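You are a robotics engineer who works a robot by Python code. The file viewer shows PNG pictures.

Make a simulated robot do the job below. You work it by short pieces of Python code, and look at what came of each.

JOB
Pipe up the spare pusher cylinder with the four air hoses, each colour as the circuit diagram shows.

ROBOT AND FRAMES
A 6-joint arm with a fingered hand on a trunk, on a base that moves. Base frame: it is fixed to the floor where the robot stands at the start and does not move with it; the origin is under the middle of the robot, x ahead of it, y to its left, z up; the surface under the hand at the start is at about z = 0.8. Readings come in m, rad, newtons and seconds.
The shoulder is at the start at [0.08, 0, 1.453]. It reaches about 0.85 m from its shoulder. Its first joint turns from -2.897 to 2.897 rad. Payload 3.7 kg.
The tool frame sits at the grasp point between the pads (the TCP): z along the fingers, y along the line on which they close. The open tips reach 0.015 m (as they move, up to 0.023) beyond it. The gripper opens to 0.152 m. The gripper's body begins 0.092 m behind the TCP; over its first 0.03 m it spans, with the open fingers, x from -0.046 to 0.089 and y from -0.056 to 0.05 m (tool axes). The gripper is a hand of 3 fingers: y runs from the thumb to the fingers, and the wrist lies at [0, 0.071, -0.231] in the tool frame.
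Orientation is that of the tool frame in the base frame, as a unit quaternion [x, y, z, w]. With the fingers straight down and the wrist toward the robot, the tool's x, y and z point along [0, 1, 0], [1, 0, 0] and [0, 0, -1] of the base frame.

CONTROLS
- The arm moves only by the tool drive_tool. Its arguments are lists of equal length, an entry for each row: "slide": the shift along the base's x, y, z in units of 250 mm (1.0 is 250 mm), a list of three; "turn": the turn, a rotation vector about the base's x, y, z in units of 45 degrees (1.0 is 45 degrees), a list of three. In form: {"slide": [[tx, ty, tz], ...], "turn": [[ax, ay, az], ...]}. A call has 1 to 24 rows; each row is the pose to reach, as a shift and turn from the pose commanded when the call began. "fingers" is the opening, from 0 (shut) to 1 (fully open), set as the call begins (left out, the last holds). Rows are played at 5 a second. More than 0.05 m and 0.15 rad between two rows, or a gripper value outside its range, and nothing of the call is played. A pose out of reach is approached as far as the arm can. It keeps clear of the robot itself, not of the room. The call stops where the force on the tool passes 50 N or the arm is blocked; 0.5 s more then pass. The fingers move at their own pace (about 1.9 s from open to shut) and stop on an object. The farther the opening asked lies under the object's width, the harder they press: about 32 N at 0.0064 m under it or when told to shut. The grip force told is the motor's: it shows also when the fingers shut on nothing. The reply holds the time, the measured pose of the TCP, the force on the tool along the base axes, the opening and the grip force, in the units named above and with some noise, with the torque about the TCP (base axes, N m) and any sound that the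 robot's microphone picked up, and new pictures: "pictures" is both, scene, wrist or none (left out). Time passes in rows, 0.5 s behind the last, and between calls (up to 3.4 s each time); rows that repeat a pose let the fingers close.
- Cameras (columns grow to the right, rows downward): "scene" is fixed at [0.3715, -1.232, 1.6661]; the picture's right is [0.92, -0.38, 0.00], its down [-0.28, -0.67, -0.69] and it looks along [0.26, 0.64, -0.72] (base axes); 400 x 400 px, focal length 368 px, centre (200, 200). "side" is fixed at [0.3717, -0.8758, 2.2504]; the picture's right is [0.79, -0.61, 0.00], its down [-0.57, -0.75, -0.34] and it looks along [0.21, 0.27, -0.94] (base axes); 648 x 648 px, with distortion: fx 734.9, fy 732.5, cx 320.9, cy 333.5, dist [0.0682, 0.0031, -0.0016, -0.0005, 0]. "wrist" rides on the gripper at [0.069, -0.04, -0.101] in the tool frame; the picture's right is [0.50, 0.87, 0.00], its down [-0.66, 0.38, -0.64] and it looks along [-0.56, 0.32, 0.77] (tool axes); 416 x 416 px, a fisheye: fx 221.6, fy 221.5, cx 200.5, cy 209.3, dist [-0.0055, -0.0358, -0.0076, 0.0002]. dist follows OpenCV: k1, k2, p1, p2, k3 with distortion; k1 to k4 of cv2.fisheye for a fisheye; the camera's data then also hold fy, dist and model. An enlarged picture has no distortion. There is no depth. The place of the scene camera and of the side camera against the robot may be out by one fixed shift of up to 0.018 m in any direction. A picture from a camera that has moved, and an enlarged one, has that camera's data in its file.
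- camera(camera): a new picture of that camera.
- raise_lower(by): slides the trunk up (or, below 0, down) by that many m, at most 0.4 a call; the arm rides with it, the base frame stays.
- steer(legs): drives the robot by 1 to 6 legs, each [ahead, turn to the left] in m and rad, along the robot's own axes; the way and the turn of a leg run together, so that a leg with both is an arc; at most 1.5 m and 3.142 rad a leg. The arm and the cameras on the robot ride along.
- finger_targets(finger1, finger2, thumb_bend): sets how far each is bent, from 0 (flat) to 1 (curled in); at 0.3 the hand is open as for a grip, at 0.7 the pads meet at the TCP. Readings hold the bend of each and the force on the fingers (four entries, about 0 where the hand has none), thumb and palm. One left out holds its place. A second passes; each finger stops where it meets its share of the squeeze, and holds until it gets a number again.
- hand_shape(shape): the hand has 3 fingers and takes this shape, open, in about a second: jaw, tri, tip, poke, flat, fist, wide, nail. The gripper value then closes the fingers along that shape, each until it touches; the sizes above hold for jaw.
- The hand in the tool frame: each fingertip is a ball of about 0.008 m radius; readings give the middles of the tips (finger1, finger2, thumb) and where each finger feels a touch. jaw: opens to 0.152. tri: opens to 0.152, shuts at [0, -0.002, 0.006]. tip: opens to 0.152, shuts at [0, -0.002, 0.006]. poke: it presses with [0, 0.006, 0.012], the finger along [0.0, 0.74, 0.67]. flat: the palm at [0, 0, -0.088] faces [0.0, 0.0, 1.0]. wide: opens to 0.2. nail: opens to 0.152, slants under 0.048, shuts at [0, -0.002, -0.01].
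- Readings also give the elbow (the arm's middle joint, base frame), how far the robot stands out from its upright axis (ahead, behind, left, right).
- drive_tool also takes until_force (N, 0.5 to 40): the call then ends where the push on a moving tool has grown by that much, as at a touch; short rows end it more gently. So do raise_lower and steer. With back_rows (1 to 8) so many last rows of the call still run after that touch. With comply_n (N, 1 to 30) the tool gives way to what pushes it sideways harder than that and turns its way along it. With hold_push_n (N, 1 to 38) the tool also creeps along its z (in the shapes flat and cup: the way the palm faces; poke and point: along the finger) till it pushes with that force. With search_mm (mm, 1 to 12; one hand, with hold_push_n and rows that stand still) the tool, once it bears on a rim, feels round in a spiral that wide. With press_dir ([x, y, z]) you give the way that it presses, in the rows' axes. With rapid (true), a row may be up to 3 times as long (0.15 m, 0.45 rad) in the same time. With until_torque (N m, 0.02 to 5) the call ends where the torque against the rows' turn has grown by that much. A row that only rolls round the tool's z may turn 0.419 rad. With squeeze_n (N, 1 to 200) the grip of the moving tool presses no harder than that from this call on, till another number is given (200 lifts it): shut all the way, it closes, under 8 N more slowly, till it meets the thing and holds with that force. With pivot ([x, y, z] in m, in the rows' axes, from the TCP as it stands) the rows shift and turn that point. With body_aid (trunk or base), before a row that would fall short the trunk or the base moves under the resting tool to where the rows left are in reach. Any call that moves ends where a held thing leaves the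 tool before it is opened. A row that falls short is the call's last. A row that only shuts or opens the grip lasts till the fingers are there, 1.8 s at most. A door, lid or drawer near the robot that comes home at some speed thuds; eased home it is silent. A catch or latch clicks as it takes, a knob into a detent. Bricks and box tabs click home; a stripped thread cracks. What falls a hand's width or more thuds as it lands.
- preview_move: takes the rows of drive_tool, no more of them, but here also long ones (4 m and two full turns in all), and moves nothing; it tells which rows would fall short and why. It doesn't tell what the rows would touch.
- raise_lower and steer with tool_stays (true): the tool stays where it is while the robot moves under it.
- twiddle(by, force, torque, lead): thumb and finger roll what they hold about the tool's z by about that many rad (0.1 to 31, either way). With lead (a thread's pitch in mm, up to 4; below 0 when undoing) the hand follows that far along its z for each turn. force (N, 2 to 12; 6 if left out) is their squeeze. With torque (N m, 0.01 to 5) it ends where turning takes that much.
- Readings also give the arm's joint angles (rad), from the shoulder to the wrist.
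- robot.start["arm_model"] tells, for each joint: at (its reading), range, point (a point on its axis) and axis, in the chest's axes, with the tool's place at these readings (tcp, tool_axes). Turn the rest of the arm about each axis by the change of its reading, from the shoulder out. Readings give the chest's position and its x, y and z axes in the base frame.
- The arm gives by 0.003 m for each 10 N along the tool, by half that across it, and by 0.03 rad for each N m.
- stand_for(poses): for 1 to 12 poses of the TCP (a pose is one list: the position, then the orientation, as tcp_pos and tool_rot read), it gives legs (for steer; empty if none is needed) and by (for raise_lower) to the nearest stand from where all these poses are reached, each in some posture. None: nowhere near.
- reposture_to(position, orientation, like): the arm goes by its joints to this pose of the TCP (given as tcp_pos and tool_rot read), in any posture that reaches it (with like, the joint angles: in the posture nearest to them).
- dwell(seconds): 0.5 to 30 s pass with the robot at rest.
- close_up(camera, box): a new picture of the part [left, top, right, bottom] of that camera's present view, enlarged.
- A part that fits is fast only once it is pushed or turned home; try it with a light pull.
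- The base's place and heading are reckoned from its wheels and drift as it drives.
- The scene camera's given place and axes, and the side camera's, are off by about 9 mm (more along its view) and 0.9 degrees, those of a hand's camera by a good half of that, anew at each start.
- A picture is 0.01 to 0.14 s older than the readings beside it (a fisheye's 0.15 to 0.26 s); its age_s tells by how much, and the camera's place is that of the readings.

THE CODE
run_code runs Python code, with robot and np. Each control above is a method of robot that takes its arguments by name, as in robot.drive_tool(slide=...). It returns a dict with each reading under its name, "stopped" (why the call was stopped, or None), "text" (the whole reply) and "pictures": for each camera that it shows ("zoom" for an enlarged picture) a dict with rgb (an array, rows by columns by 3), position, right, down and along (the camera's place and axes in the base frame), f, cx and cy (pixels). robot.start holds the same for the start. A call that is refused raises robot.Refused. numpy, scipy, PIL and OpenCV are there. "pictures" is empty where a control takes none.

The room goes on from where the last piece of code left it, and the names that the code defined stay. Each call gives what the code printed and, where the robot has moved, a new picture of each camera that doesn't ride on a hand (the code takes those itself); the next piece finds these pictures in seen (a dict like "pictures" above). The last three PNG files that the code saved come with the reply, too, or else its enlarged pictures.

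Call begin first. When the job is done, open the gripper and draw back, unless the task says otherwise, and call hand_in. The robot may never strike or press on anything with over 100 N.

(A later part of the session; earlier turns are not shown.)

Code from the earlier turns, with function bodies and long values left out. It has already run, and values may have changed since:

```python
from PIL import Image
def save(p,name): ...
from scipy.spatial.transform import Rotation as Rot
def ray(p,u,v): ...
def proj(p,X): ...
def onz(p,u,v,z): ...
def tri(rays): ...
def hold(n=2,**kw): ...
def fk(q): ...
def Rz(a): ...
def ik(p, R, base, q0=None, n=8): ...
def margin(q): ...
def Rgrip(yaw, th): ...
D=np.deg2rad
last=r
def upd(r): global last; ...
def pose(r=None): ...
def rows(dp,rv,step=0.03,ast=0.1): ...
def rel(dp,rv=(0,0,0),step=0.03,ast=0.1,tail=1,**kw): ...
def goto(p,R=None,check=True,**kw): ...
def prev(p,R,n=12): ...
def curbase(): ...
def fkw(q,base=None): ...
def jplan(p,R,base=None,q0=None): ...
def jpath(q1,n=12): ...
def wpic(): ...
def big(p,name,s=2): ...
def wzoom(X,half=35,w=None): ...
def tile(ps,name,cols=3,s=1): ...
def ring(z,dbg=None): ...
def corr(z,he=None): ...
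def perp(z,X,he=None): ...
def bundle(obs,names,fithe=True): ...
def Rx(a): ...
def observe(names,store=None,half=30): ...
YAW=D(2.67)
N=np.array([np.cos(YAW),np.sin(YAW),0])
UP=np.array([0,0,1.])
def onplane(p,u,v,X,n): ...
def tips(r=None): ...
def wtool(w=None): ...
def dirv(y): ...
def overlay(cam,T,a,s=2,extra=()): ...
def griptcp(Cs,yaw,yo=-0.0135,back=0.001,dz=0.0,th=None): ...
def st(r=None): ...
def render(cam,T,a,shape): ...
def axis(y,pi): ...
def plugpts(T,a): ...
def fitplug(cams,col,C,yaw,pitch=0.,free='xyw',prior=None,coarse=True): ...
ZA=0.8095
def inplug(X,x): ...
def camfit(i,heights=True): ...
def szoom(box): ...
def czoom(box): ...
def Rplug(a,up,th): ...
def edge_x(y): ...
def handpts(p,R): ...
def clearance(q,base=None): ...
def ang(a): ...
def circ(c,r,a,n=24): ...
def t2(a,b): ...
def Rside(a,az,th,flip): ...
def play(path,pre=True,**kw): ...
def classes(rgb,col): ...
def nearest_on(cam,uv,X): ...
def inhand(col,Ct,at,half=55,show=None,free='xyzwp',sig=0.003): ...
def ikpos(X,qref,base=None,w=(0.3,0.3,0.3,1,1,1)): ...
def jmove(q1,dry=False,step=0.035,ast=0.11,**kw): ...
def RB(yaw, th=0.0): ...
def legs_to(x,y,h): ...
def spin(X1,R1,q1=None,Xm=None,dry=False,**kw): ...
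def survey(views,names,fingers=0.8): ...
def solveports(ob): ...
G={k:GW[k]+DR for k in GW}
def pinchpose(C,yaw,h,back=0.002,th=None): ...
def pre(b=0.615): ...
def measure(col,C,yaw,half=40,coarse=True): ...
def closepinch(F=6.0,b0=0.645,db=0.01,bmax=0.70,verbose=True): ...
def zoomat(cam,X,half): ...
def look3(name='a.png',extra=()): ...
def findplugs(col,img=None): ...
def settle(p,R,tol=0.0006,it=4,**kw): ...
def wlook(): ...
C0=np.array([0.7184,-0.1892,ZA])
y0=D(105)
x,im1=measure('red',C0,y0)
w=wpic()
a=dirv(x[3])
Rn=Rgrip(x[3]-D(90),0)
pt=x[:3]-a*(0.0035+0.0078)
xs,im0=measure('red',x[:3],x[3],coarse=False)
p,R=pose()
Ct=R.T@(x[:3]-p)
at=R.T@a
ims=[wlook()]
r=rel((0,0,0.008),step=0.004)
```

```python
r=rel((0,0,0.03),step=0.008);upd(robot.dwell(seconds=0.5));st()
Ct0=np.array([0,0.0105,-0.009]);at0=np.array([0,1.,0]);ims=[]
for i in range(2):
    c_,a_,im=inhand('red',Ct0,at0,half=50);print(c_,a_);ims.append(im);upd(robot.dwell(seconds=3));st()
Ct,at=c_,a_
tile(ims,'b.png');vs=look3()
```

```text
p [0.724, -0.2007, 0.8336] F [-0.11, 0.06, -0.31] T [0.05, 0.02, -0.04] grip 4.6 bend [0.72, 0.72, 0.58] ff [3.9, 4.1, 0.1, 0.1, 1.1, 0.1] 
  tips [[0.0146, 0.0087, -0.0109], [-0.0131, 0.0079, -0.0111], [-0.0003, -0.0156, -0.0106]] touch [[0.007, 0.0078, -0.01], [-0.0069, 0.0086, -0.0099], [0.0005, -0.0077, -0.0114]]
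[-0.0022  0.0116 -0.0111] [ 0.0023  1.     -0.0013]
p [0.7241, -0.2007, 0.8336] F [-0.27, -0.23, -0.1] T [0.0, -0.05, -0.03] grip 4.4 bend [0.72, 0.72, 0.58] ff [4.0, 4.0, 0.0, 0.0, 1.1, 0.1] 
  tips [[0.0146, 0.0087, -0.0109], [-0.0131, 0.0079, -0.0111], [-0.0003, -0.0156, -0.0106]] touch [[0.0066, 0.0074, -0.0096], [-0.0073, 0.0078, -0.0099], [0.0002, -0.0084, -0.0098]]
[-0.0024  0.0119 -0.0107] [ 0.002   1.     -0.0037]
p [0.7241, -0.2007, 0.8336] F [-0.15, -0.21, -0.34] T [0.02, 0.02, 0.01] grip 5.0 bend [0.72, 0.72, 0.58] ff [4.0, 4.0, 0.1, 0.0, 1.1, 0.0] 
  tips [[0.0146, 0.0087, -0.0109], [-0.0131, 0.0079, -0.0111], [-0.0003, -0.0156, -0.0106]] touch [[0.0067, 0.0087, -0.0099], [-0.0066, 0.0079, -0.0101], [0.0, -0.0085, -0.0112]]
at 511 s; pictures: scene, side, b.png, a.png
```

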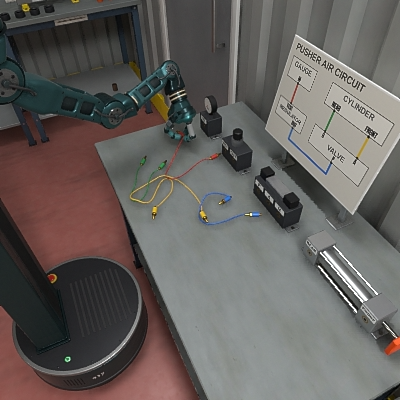

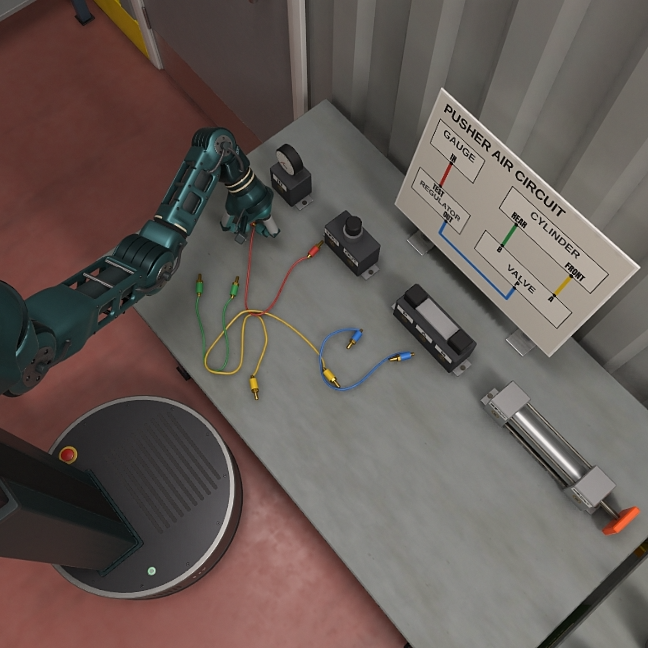

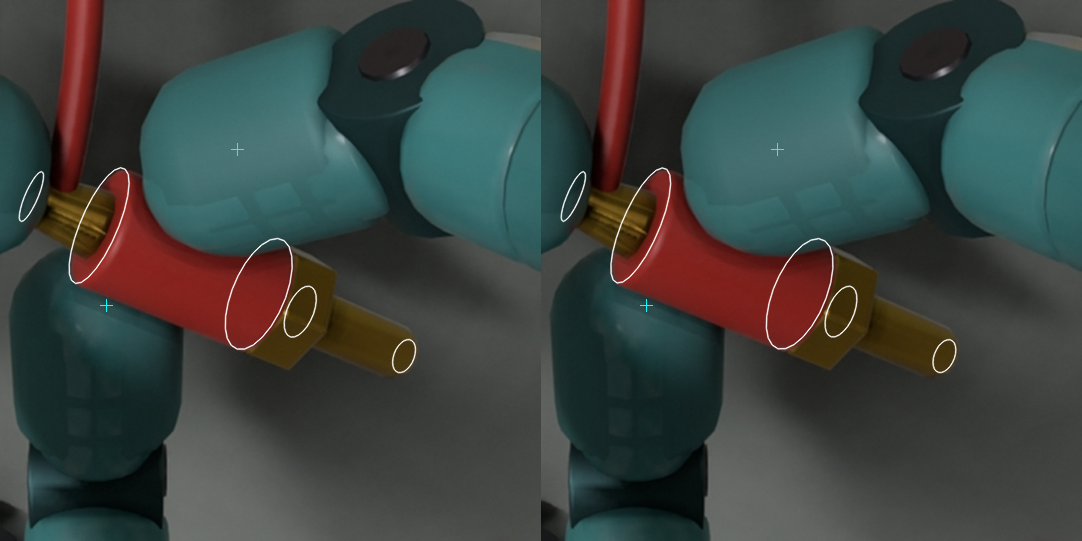

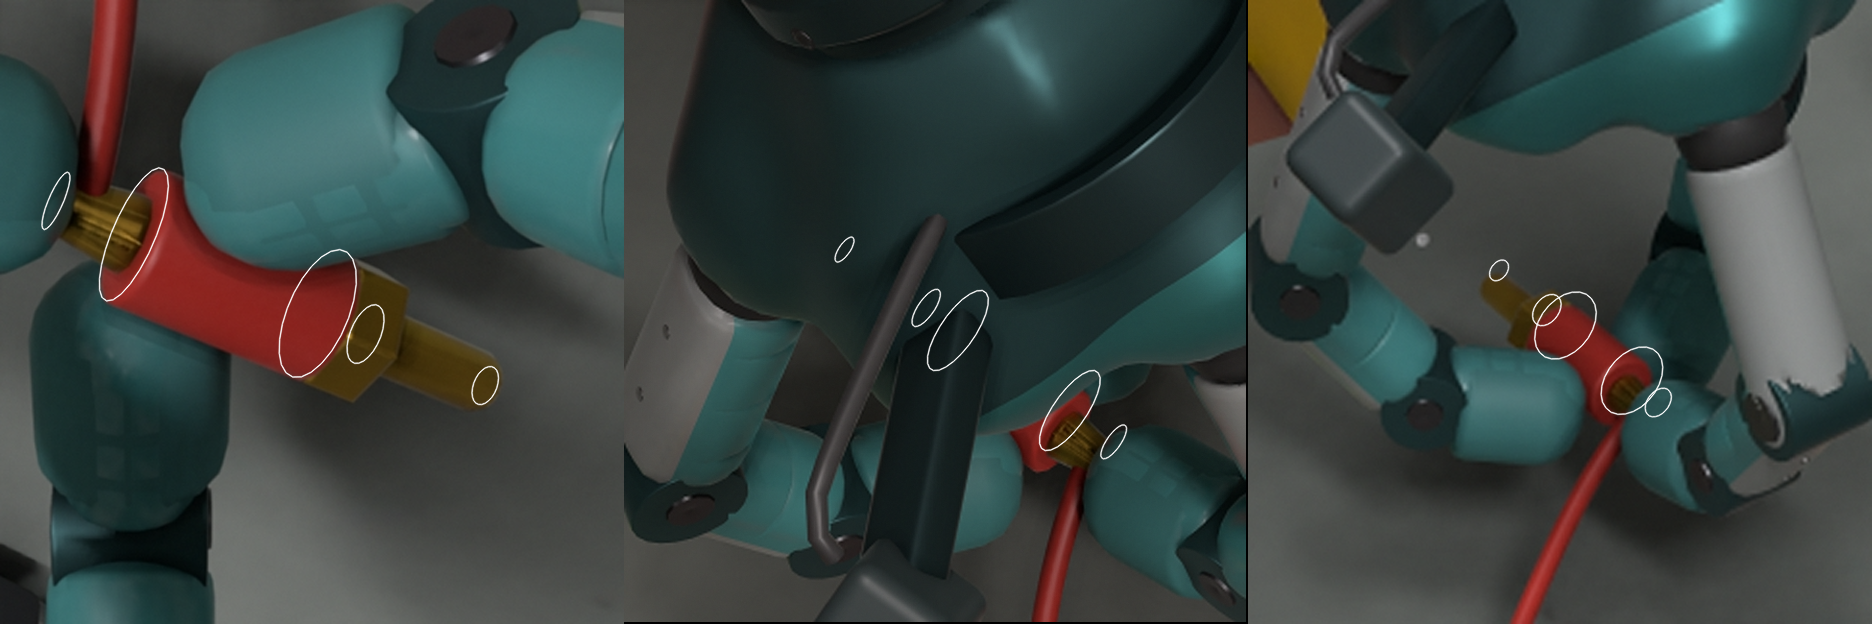

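```python
rel((0,0,-0.008),step=0.004)
ims=[]
r=upd(robot.finger_targets(thumb_bend=0.52));st()
for i in range(2):
    c_,a_,im=inhand('red',Ct,at,half=50);print(c_,a_);ims.append(im);upd(robot.dwell(seconds=2));st()
tile(ims,'b.png');Ct,at=c_,a_;vs=look3()
```

```text
p [0.7229, -0.2014, 0.8255] F [0.19, -0.05, -0.15] T [0.0, 0.04, -0.01] grip 2.6 bend [0.72, 0.72, 0.54] ff [2.7, 2.7, 0.1, 0.0, 0.1, 0.0] 
  tips [[0.0145, 0.0078, -0.0101], [-0.0136, 0.0079, -0.0104], [0.0004, -0.0255, -0.0049]] touch [[0.0074, 0.0083, -0.0097], [-0.0076, 0.0079, -0.0099], None]
[-0.0025  0.0105 -0.0093] [ 0.0019  1.     -0.0095]
p [0.7229, -0.2014, 0.8255] F [-0.07, -0.03, -0.09] T [0.03, 0.0, -0.01] grip 2.8 bend [0.72, 0.72, 0.54] ff [2.8, 2.7, 0.1, 0.1, 0.0, 0.0] 
  tips [[0.0142, 0.0069, -0.0103], [-0.0136, 0.0079, -0.0104], [-0.0002, -0.0267, -0.0055]] touch [[0.0074, 0.0083, -0.0099], [-0.0062, 0.0074, -0.01], None]
[-0.0025  0.0107 -0.0097] [ 0.0027  1.     -0.0004]
p [0.7229, -0.2014, 0.8255] F [-0.05, -0.31, -0.27] T [-0.01, 0.0, 0.04] grip 2.8 bend [0.72, 0.72, 0.54] ff [2.6, 2.6, 0.0, 0.0, 0.0, 0.1] 
  tips [[0.0142, 0.0069, -0.0103], [-0.0136, 0.0079, -0.0104], [-0.0002, -0.0267, -0.0055]] touch [[0.0073, 0.0081, -0.0097], [-0.0072, 0.0082, -0.0098], None]
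at 517 s; pictures: scene, side, b.png, a.png
```

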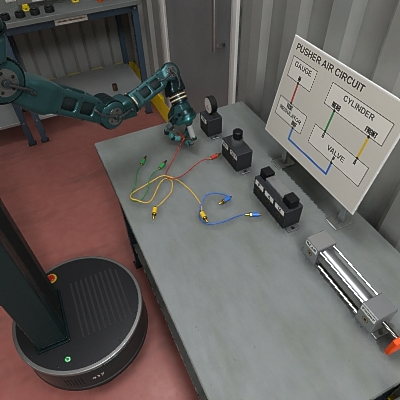

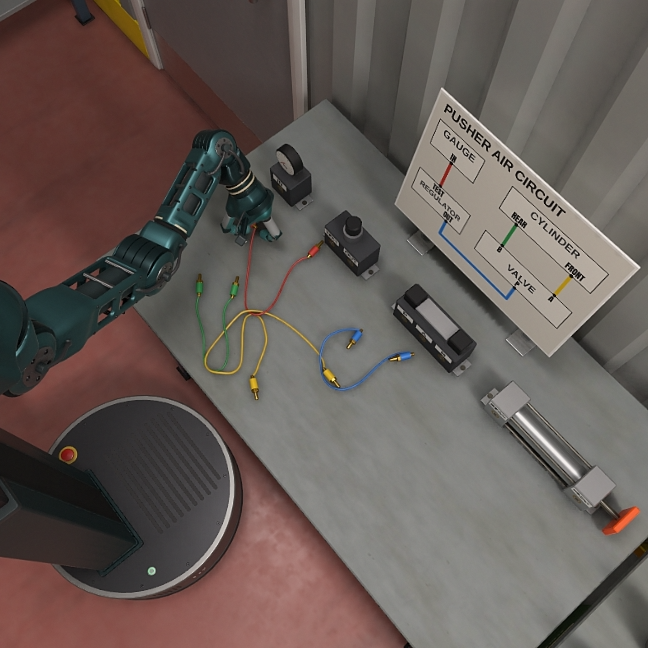

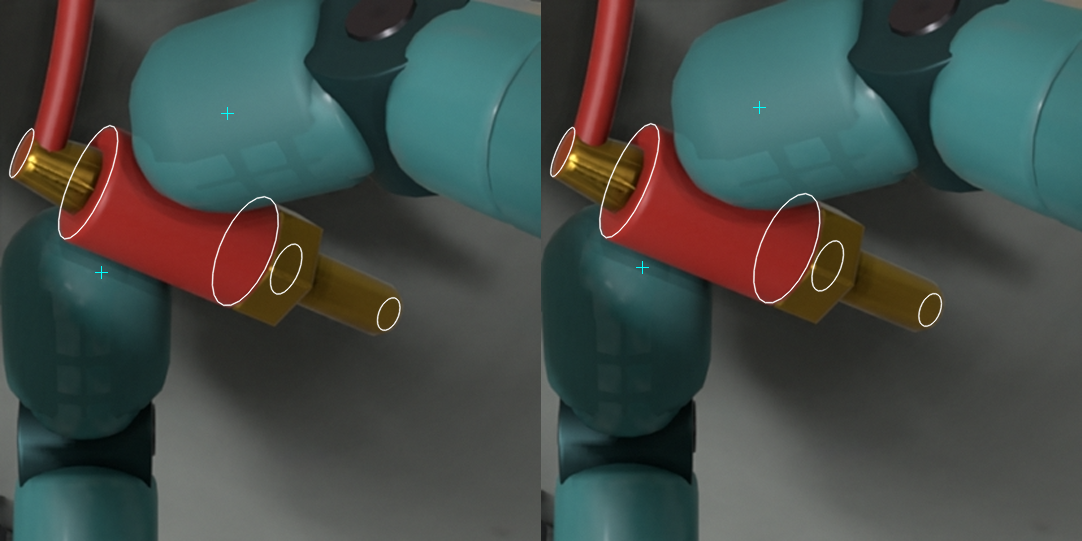

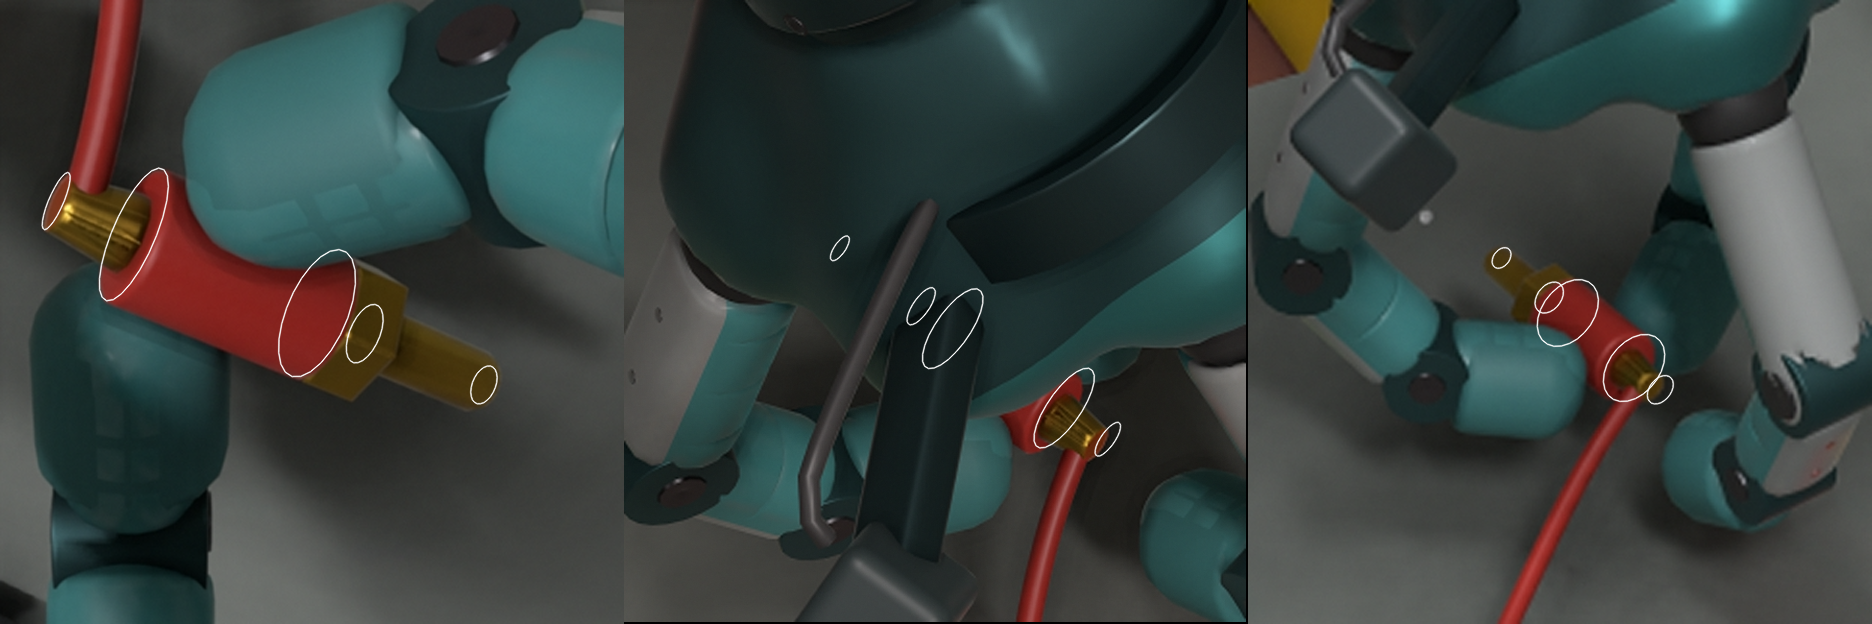

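```python
PINt=np.array([0,0.008,-0.010])
p,R=pose();X=p+R@PINt
R2=Rot.from_rotvec(R[:,0]*D(20)).as_matrix()@R
if (R2@np.array([0,1,0]))[2]>0: R2=Rot.from_rotvec(-R[:,0]*D(20)).as_matrix()@R
X[2]=0.822;print(jplan(X-R2@PINt,R2))
goto(X-R2@PINt,R2,step=0.004,ast=0.04);ims=[]
for i in range(5):
    rel((0,0,-0.002),step=0.001);upd(robot.dwell(seconds=1));p,R=pose()
    c_,a_,im=inhand('red',Ct,at,half=50);ims.append(im)
    print((p+R@PINt)[2].round(4),last['mean force'],last['finger forces'],c_,a_,last.get('touch'))
tile(ims,'a.png',3,0.8)
```

```text
[-0.548   0.9181  0.      0.4659 -0.9786 -1.7542 -1.2387]
0.8205 [0.02, -0.04, -0.06] [2.7, 2.7, 0.0, 0.0, 0.1, 0.1] [-0.0014  0.0103 -0.0083] [-0.0034  1.      0.0087] [[0.007, 0.008, -0.0103], [-0.0069, 0.0081, -0.01], None]
0.8181 [0.07, -0.17, -0.04] [2.5, 2.7, 0.0, 0.0, 0.0, 0.0] [-0.0012  0.0122 -0.01  ] [ 0.0069  1.     -0.0058] [[0.0065, 0.008, -0.0096], [-0.0071, 0.0075, -0.0105], None]
0.815 [0.01, 0.34, -0.19] [2.7, 2.7, 0.1, 0.1, 0.0, 0.0] [-0.0021  0.0109 -0.0104] [ 0.012   0.9999 -0.0062] [[0.0075, 0.0077, -0.0104], [-0.0067, 0.0083, -0.01], None]
0.8146 [0.44, -0.29, -0.15] [2.7, 2.8, 0.1, 0.0, 0.1, 0.1] [-0.002   0.0115 -0.0095] [ 0.0079  0.9989 -0.0452] [[0.0071, 0.008, -0.0096], [-0.0078, 0.0081, -0.0102], None]
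0.8127 [0.42, 0.08, 0.17] [2.7, 2.9, 0.0, 0.1, 0.0, 0.0] [-0.0028  0.0125 -0.0092] [ 0.0027  0.9942 -0.1074] [[0.0078, 0.0081, -0.0095], [-0.0071, 0.0072, -0.0099], None]
at 529 s; pictures: scene, side, a.png
```

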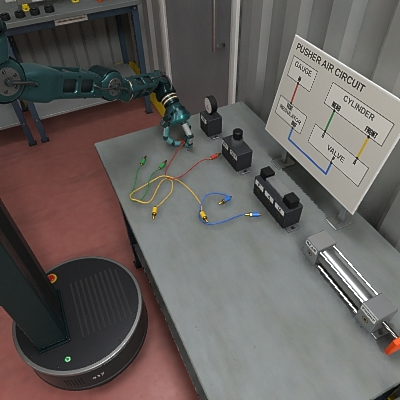

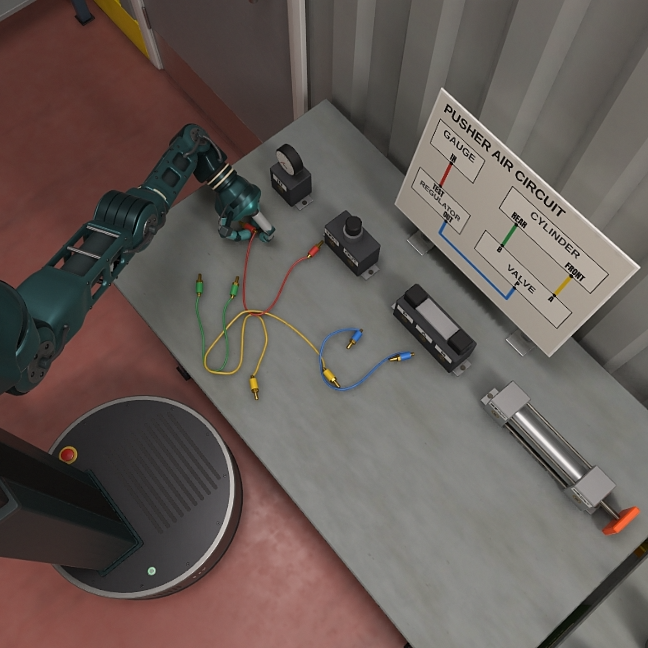

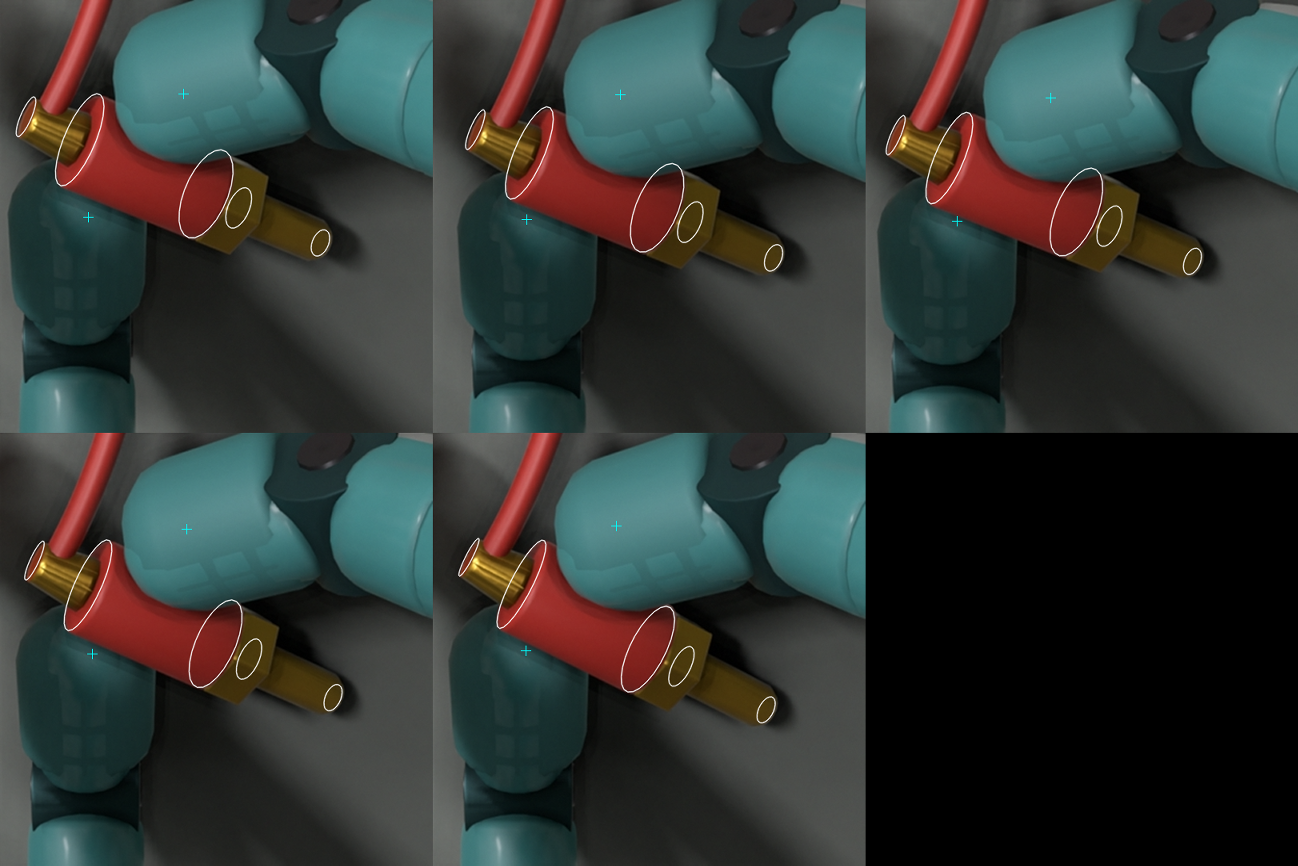

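```python
p,R=pose();X=p+R@PINt;X[2]=0.835
goto(X-Rn@PINt,Rn,step=0.005,ast=0.05,check=False)
for X in [(0.70,-0.24,0.80),(0.68,-0.30,0.80)]:
  for yp in [0,15,30,45]:
    out=[]
    for cz in [1.27,1.32,1.37]:
        b=list(curbase());b[3]=cz
        s=ik(X,Rgrip(D(yp-90),0),b,q0=[-0.3,0.9,0,0.8,-0.5,-1.9,-0.6],n=2);s2=ik(X,RB(D(yp)),b,q0=[-0.3,0.6,0,1.2,-0.5,-1.5,-2.2],n=2)
        out.append([round(float(max(margin(q) for q in t)),2) if t else None for t in (s,s2)])
    print(X,yp,out)
for nm in ['IN','TEST','OUT','P','A']:
    out=[]
    for cz in [1.17,1.22,1.27]:
        b=list(curbase());b[3]=cz;row=[]
        for th,d in [(10,0.055),(10,0.037),(28,0.028)]:
            s=ik(G[nm]-N*d+[0,0,-0.01],RB(YAW,D(th)),b,q0=[-0.0,0.7,0,1.1,-0.5,-1.4,-2.1],n=2);row.append(round(float(max(margin(q) for q in s)),2) if s else None)
        out.append(row)
    print(nm,out)
```

```text
(0.7, -0.24, 0.8) 0 [[None, 0.31], [None, 0.46], [None, 0.62]]
(0.7, -0.24, 0.8) 15 [[0.0, 0.44], [None, 0.59], [None, 0.75]]
(0.7, -0.24, 0.8) 30 [[None, 0.56], [None, 0.71], [None, 0.88]]
(0.7, -0.24, 0.8) 45 [[None, 0.43], [None, 0.5], [None, 0.59]]
(0.68, -0.3, 0.8) 0 [[None, 0.31], [None, 0.45], [None, 0.6]]
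(0.68, -0.3, 0.8) 15 [[None, 0.44], [None, 0.59], [None, 0.74]]
(0.68, -0.3, 0.8) 30 [[None, 0.56], [None, 0.64], [None, 0.74]]
(0.68, -0.3, 0.8) 45 [[None, 0.29], [None, 0.35], [None, 0.42]]
IN [[0.24, 0.29, 0.45], [0.34, 0.4, 0.54], [0.46, 0.52, 0.65]]
TEST [[0.32, 0.36, 0.58], [0.43, 0.47, 0.7], [0.56, 0.6, 0.82]]
OUT [[0.37, 0.41, 0.64], [0.49, 0.53, 0.77], [0.62, 0.66, 0.9]]
P [[0.53, 0.56, 0.67], [0.58, 0.62, 0.72], [0.65, 0.69, 0.8]]
A [[0.47, 0.5, 0.59], [0.52, 0.55, 0.63], [0.58, 0.62, 0.69]]
at 530 s; pictures: scene, side
```

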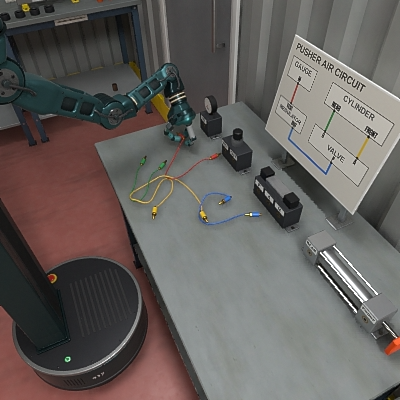

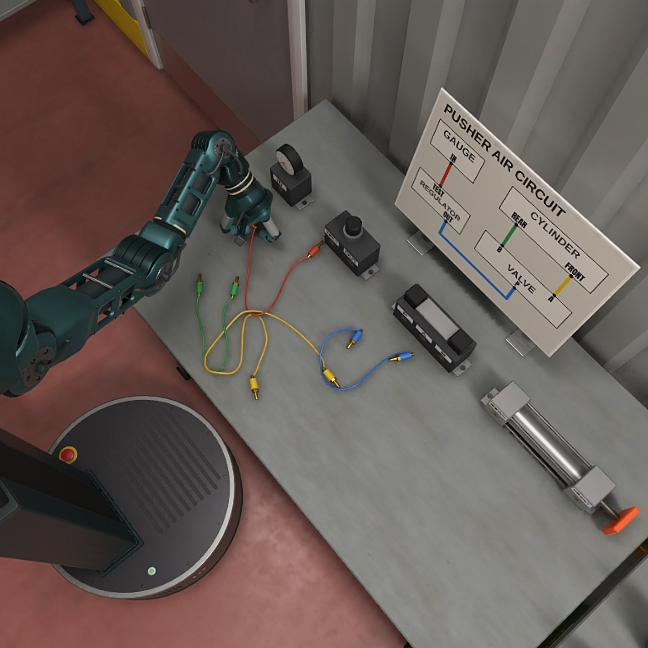

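```python
for X in [(0.73,-0.21,0.80),(0.70,-0.19,0.80)]:
  for yp in [30,45,55,65,75]:
    out=[]
    for cz in [1.27,1.32,1.37]:
        b=list(curbase());b[3]=cz
        R0_=Rgrip(D(yp-90),0);R1_=Rot.from_rotvec(np.cross(dirv(D(yp)),UP)*D(12)).as_matrix()@R0_
        s=ik(X,R0_,b,q0=[-0.3,0.9,0,0.8,-0.5,-1.9,-0.9],n=2);s1_=ik(X,R1_,b,q0=[-0.3,0.9,0,0.8,-0.5,-1.9,-0.9],n=2);s2=ik(X,RB(D(yp)),b,q0=[-0.3,0.6,0,1.2,-0.5,-1.5,-2.6],n=2)
        out.append([round(float(max(margin(q) for q in t)),2) if t else None for t in (s,s1_,s2)])
    print(X,yp,out)
```

```text
(0.73, -0.21, 0.8) 30 [[None, None, 0.62], [None, 0.2, 0.78], [None, None, 0.77]]
(0.73, -0.21, 0.8) 45 [[None, None, 0.5], [None, 0.29, 0.58], [None, None, 0.69]]
(0.73, -0.21, 0.8) 55 [[None, 0.0, 0.31], [None, 0.29, 0.37], [None, None, 0.45]]
(0.73, -0.21, 0.8) 65 [[None, 0.05, 0.11], [None, 0.3, 0.14], [None, None, 0.19]]
(0.73, -0.21, 0.8) 75 [[None, 0.1, None], [None, 0.34, None], [None, None, None]]
(0.7, -0.19, 0.8) 30 [[None, None, 0.55], [None, 0.04, 0.7], [None, None, 0.87]]
(0.7, -0.19, 0.8) 45 [[None, None, 0.54], [None, 0.06, 0.62], [None, None, 0.73]]
(0.7, -0.19, 0.8) 55 [[0.04, None, 0.36], [None, 0.09, 0.42], [None, None, 0.5]]
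(0.7, -0.19, 0.8) 65 [[0.0, None, 0.16], [None, 0.13, 0.2], [None, None, 0.26]]
(0.7, -0.19, 0.8) 75 [[0.02, 0.0, None], [None, 0.18, None], [None, 0.2, 0.0]]
at 530 s; pictures: none, as the robot has not moved
```

```python
def RT(yaw,th=0.):
    # finger1+finger2 pinch, thumb behind
    return Rz(yaw)@Rot.from_rotvec([0,-th,0]).as_matrix()@Rgrip(D(-90),0)
for nm in ['IN','TEST','OUT','P']:
    for cz in [1.24,1.28,1.32,1.36]:
        b=list(curbase());b[3]=cz;row=[]
        for th,d in [(12,0.06),(12,0.04),(18,0.04),(28,0.028)]:
            R_=RT(YAW,D(th));s=ik(G[nm]-N*(d-0.008)-R_@PINt,R_,b,q0=[-0.0,1.0,0,0.7,-0.2,-1.8,-0.3],n=2);row.append(round(float(max(margin(q) for q in s)),2) if s else None)
        print(nm,cz,row)
```

```text
IN 1.24 [0.04, None, 0.07, 0.05]
IN 1.28 [None, None, None, 0.21]
IN 1.32 [None, None, None, 0.27]
IN 1.36 [None, None, None, None]
TEST 1.24 [None, None, None, None]
TEST 1.28 [None, None, 0.02, 0.06]
TEST 1.32 [None, None, 0.25, 0.23]
TEST 1.36 [None, None, None, 0.45]
OUT 1.24 [None, 0.01, None, None]
OUT 1.28 [0.0, None, 0.05, 0.08]
OUT 1.32 [None, None, None, 0.25]
OUT 1.36 [None, None, None, 0.33]
P 1.24 [None, None, None, 0.22]
P 1.28 [None, None, None, None]
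P 1.32 [None, None, None, None]
P 1.36 [None, None, None, None]
at 530 s; pictures: none, as the robot has not moved
```

```python
upd(robot.finger_targets(thumb_bend=0.565));st()
upd(robot.raise_lower(by=1.32-last['chest position'][2],tool_stays=True))
Rl=RT(D(33),D(12));X=np.array([0.728,-0.215,0.835])
p,R=pose();print(prev(X-Rl@PINt,Rl))
r=goto(X-Rl@PINt,Rl,step=0.006,ast=0.05);st();print(last['joint angles'],tips())
```

```text
p [0.7229, -0.2017, 0.8243] F [-0.46, 0.18, -0.16] T [0.04, 0.01, 0.02] grip 2.4 bend [0.72, 0.72, 0.56] ff [2.9, 2.7, 0.0, 0.1, 0.1, 0.0] 
  tips [[0.0142, 0.0069, -0.0103], [-0.0126, 0.0081, -0.0101], [0.0006, -0.0241, -0.0052]] touch [[0.0065, 0.0083, -0.0096], [-0.0066, 0.0072, -0.0105], None]
every row is in reach
fingertips at the last pose, as now bent (base frame): [[0.72, -0.203, 0.837], [0.735, -0.225, 0.837], [0.703, -0.231, 0.824]]
p [0.7232, -0.2187, 0.8248] F [-0.1, 0.4, 0.4] T [-0.01, 0.0, -0.03] grip 2.5 bend [0.72, 0.72, 0.56] ff [2.6, 2.6, 0.0, 0.0, 0.1, 0.0] 
  tips [[0.0142, 0.0069, -0.0103], [-0.0126, 0.0081, -0.0101], [0.0006, -0.0241, -0.0052]] touch [[0.0066, 0.0075, -0.0095], [-0.0062, 0.0081, -0.0102], None]
[-0.264, 0.805, 0.0, 0.737, -0.141, -2.009, -0.312] [[ 0.7193 -0.2043  0.8364]
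 [ 0.7349 -0.2261  0.8363]
 [ 0.7022 -0.2316  0.8248]]
at 539 s; pictures: scene, side
```

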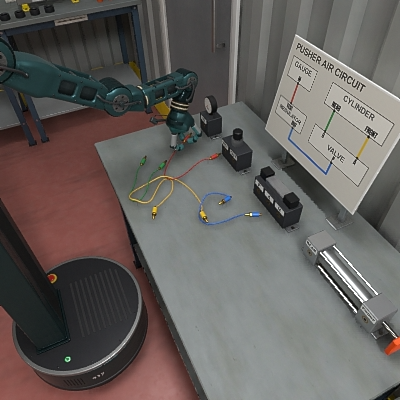

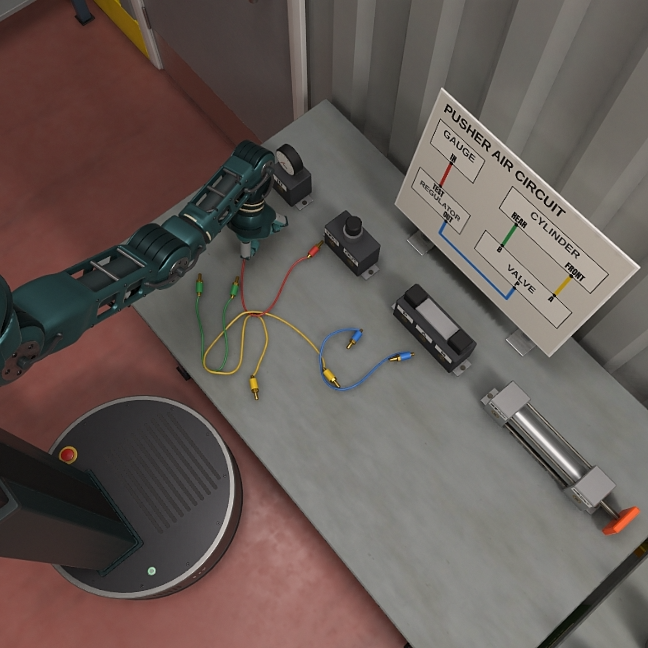

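```python
rel((0,0,-0.012),step=0.003);print(tips())
upd(hold(3,fingers=0.13));upd(hold(3,fingers=0.22));st()
im0=wpic()
rel((-0.01,0,0.045),step=0.008);im1=wpic()
tile([im0,im1],'a.png',2,1.6)
```

```text
[[ 0.7189 -0.2042  0.8247]
 [ 0.7346 -0.226   0.8246]
 [ 0.7018 -0.2316  0.8131]]
p [0.7229, -0.2188, 0.8133] F [-0.05, 0.18, 0.1] T [0.01, 0.06, 0.01] grip 0.1 bend [0.66, 0.66, 0.52] ff [0.0, 0.0, 0.0, 0.0, 0.0, 0.1] 
  tips [[0.0226, 0.013, -0.0097], [-0.0232, 0.0124, -0.0096], [-0.0004, -0.0258, -0.0108]] touch None
at 543 s; pictures: scene, side, a.png
```

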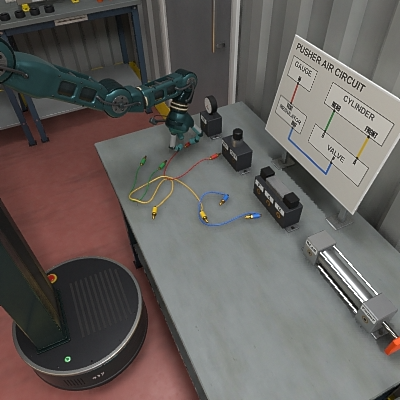

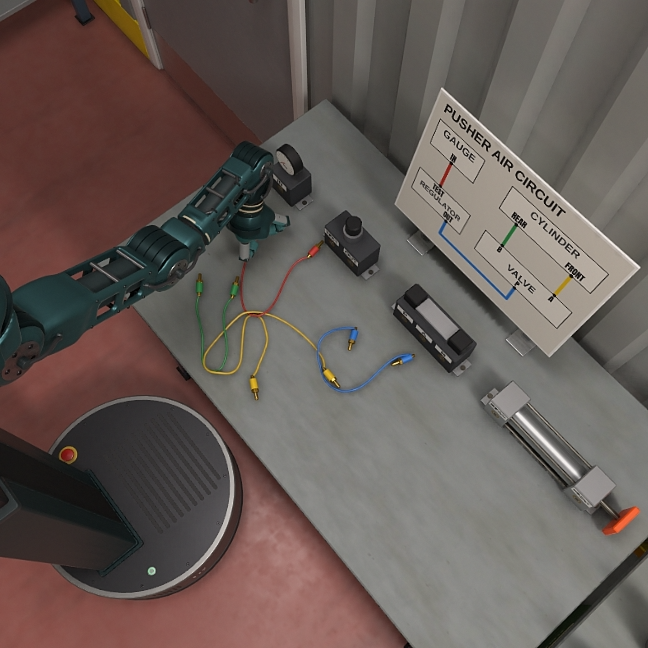

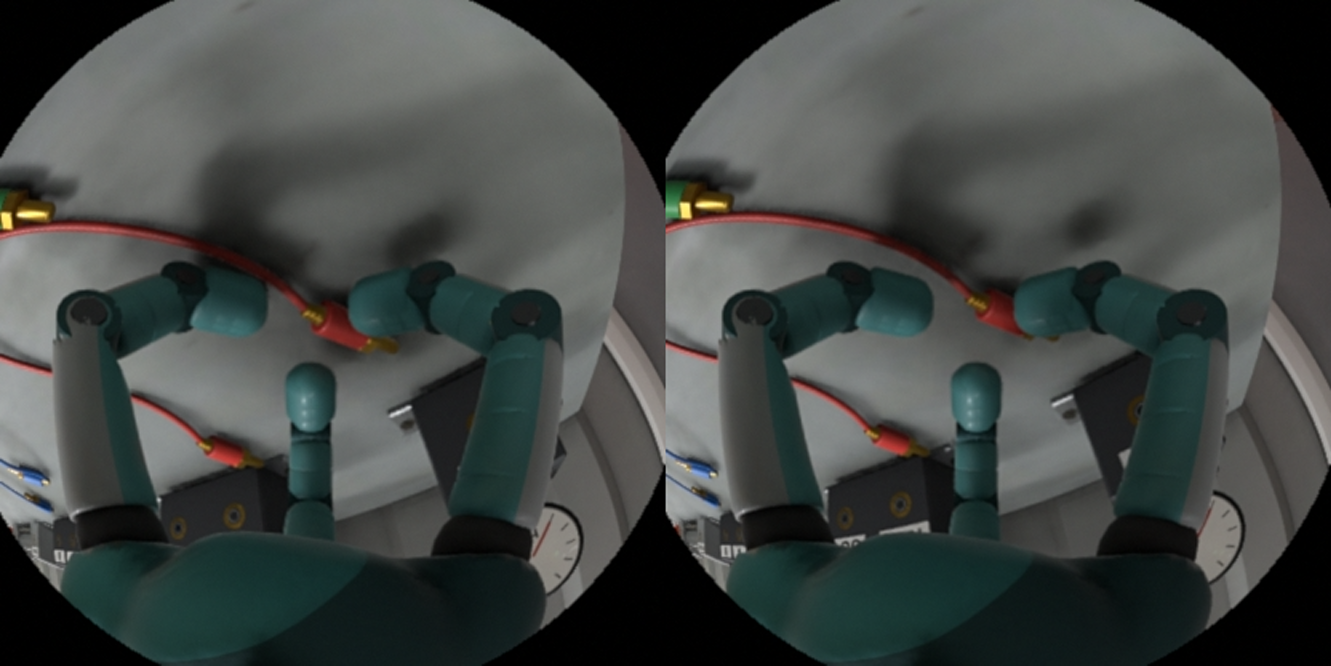

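```python
print(last['tcp_pos'],last['joint angles'])
def camT(z):
    # same picture, with the camera placed in the tool frame (independent of arm readings)
    Rn_=np.array([[0.4989,-0.6636,-0.5576],[0.8667,0.3823,0.3204],[0.0005,-0.643,0.7659]])
    o={k:v for k,v in z.items()};o.update(position=np.array([0.0693,-0.040,-0.1012]),right=Rn_[:,0],down=Rn_[:,1],along=Rn_[:,2]);return corr(o)
C0=np.array([0.731,-0.213,ZA]);y0=D(33)
r=spin(C0-dirv(y0)*0.012+[0,0,0.045],RB(y0),q1=jplan(C0-dirv(y0)*0.012+[0,0,0.045],RB(y0),q0=[-0.3,0.6,0,1.2,-0.5,-1.5,-2.4]),Xm=(0.705,-0.22,0.875));upd(robot.dwell(seconds=0.5));print(last['tcp_pos'],last['joint angles'])
ofs=[]
for i in range(6):
    r=upd(robot.dwell(seconds=0.5));w=wpic();p,R=pose();Rc=np.array([w['right'],w['down'],w['along']]).T;ofs.append(np.r_[R.T@(w['position']-p),(R.T@Rc).ravel()])
print(np.array(ofs)[:,:3]);print(np.mean(ofs,0)[3:].reshape(3,3))
x,im1=measure('red',C0,y0);print(x,np.rad2deg(x[3]));Image.fromarray(im1).save('a.png');big(wpic(),'b.png')
```

```text
[0.7201, -0.2182, 0.8241] [-0.265, 0.792, 0.0, 0.757, -0.141, -2.018, -0.312]
spin n 59 clear [0.008 0.14 ] max x 0.804 margin 0.61
Traceback (most recent call last):
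  File "code82", line 8, in <module>
    r=spin(C0-dirv(y0)*0.012+[0,0,0.045],RB(y0),q1=jplan(C0-dirv(y0)*0.012+[0,0,0.045],RB(y0),q0=[-0.3,0.6,0,1.2,-0.5,-1.5,-2.4]),Xm=(0.705,-0.22,0.875));upd(robot.dwell(seconds=0.5));print(last['tcp_pos'],last['joint angles'])
  File "code64", line 18, in spin
    return play([fkw(q)[:2] for q in full],**kw)
  File "code47", line 12, in play
    r=upd(robot.drive_tool(**a,**kw))
          ~~~~~~~~~~~~~~~~^^^^^^^^^^
Refused: row 1 steps farther than a row can; nothing moved
at 545 s; pictures: scene, side
```

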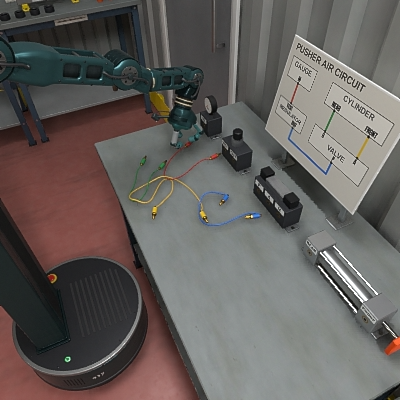

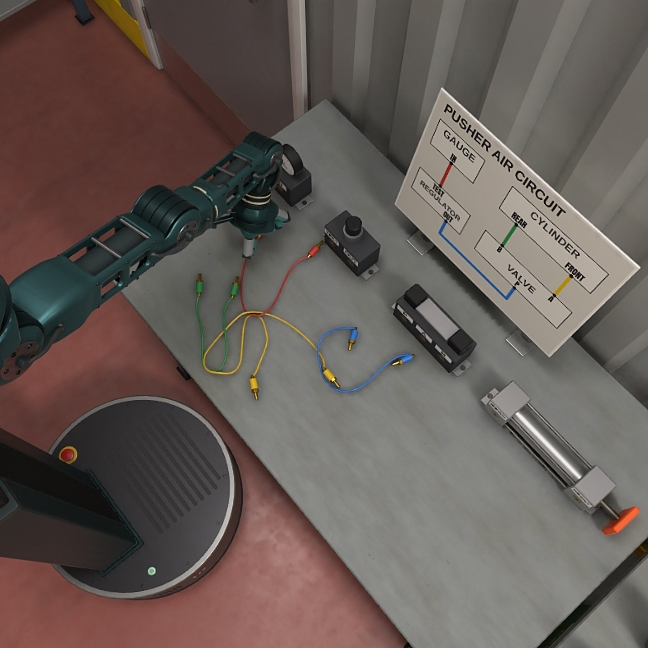

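```python
print(last['text']);r=upd(robot.dwell(seconds=0.5));print(r['tcp_pos'],r['joint angles'],r['chest position'])
Xp=C0-dirv(y0)*0.012+[0,0,0.045];qp=jplan(Xp,RB(y0),q0=[-0.3,0.6,0,1.2,-0.5,-1.5,-2.4]);print(qp)
spin(Xp,RB(y0),q1=qp,Xm=(0.705,-0.22,0.875),dry=True)
```

```text
time: 544.9
tcp_pos: [0.7169, -0.2174, 0.8329]
tool_rot: [0.426, 0.902, 0.069, -0.012]
ft_force: [-0.3, 0.8, -0.5]
ft_torque: [0.01, 0.01, 0.01]
opening: 0.0326
gripper_force: 0.0
shape: nail
bend: [0.66, 0.66, 0.52]
finger forces: [0.0, 0.0, 0.1, 0.1, 0.0, 0.1]
fingertips: [[0.0226, 0.013, -0.0097], [-0.0232, 0.0124, -0.0096], [-0.0004, -0.0258, -0.0108]]
joint angles: [-0.257, 1.033, 0.0, 0.251, -0.161, -1.85, -0.426]
elbow: [0.5337, -0.274, 1.1793]
out of reach, approached as far as the arm can: row 9 (row 9: the arm is stretched; short by 0.003 m and 0.052 rad)
joints allow a turn about the tool's z of: [0.0, -2.618]
trunk travel left (down, up): [-0.68, 0.16]
robot x, y, heading: [0.1535, -0.3682, 0.036]
stands out: [0.672, 0.268, 0.304, 0.304]
chest position: [0.1535, -0.3644, 1.3223]
chest axes: [[0.9995, 0.0318, 0.0001], [-0.0318, 0.9995, 0.0], [-0.0001, -0.0001, 1.0]]
[0.717, -0.2173, 0.8329] [-0.258, 1.035, 0.0, 0.25, -0.161, -1.85, -0.424] [0.1537, -0.3644, 1.3222]
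[-0.3579  0.5135  0.      1.3532 -0.5182 -1.3926 -2.3128]
spin n 55 clear [0.02  0.144] max x 0.789 margin 0.61
at 545 s; pictures: scene, side
```

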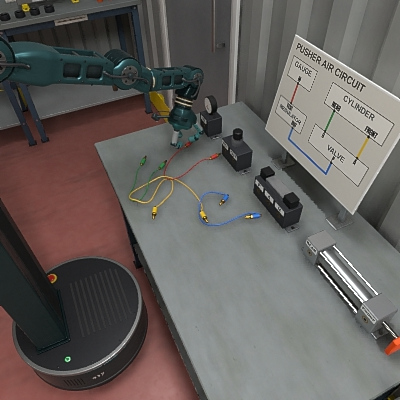

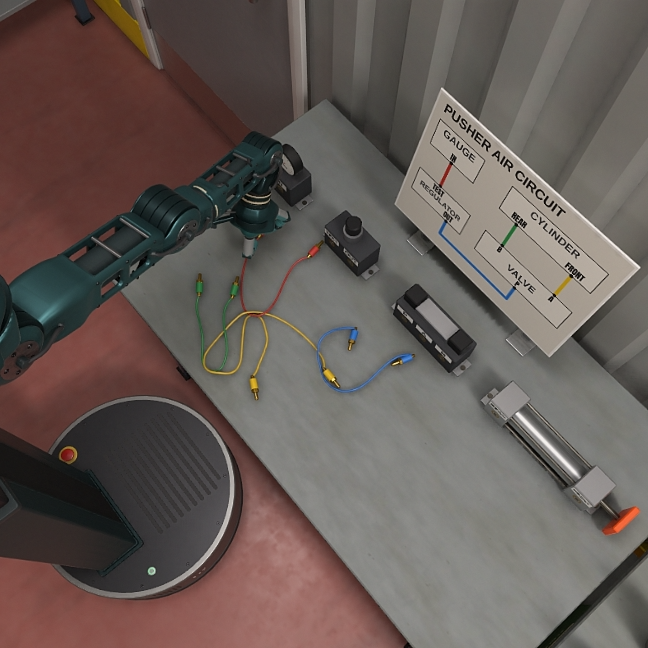

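```python
def upd(r):
    global last
    last=r;r['short']=False
    if r.get('stopped'): print('STOPPED:',r['stopped'][:90])
    for l in r['text'].split('\n'):
        if 'sound' in l.lower() or 'heard' in l.lower() or 'click' in l.lower(): print('  >>',l)
        if l.startswith('out of reach'): print('  !!',l);r['short']=True
    return r
def play(path,pre=True,**kw):
    i=0;r=last
    while i<len(path):
        p0,R0=pose(); ch=[]
        while i<len(path) and len(ch)<22 and Rot.from_matrix(path[i][1]@R0.T).magnitude()<1.6: ch.append(path[i]);i+=1
        if i>=len(path): ch=ch+[ch[-1]]
        a=dict(slide=[((p-p0)/0.25).tolist() for p,R in ch],turn=[(Rot.from_matrix(R@R0.T).as_rotvec()/(np.pi/4)).tolist() for p,R in ch])
        if pre:
            t=robot.preview_move(**a)['text']
            if 'would fall short' in t: print('PREVIEW',t); return None
        r=upd(robot.drive_tool(**a,**kw))
        if r['stopped'] or r['short']: return None
    return r
upd(robot.raise_lower(by=0.04))
q=np.array(last['joint angles']);q[1]-=0.2;q[3]+=0.3;q[5]+=0.05;jmove(q,dry=True);jmove(q)
qp=jplan(Xp,RB(y0),q0=qp)
r=spin(Xp,RB(y0),q1=qp,Xm=(0.70,-0.22,0.875));upd(robot.dwell(seconds=0.5));print(last['tcp_pos'],last['joint angles'])
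ofs=[]
for i in range(6):
    r=upd(robot.dwell(seconds=0.5));w=wpic();p,R=pose();Rc=np.array([w['right'],w['down'],w['along']]).T;ofs.append(np.r_[R.T@(w['position']-p),(R.T@Rc).ravel()])
print(np.array(ofs)[:,:3]);print(np.mean(ofs,0)[3:].reshape(3,3))
x,im1=measure('red',C0,y0);print(x,np.rad2deg(x[3]));Image.fromarray(im1).save('a.png');big(wpic(),'b.png')
```

```text
[ 0.72   -0.2157  0.8677] (np.float64(0.051), np.float64(0.228))
[ 0.7221 -0.215   0.8607] (np.float64(0.044), np.float64(0.222))
[ 0.7239 -0.2145  0.854 ] (np.float64(0.037), np.float64(0.216))
[ 0.7253 -0.214   0.8477] (np.float64(0.031), np.float64(0.211))
[ 0.7264 -0.2137  0.8418] (np.float64(0.025), np.float64(0.205))
[ 0.7271 -0.2134  0.8363] (np.float64(0.02), np.float64(0.2))
spin n 52 clear [0.024 0.178] max x 0.786 margin 0.73
[0.7213, -0.2187, 0.855] [-0.361, 0.503, 0.0, 1.23, -0.538, -1.281, -2.244]
[[ 0.0703 -0.0402 -0.1019]
 [ 0.0702 -0.0403 -0.1019]
 [ 0.0703 -0.0402 -0.1019]
 [ 0.0703 -0.0402 -0.1019]
 [ 0.0701 -0.0403 -0.1019]
 [ 0.0701 -0.0403 -0.1019]]
[[ 0.5017 -0.663  -0.5556]
 [ 0.8651  0.3832  0.3238]
 [-0.0018 -0.6431  0.7658]]
[ 0.7377 -0.2105  0.8095  0.488   0.    ] 27.96312625189905
at 563 s; pictures: scene, side, a.png, b.png
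```

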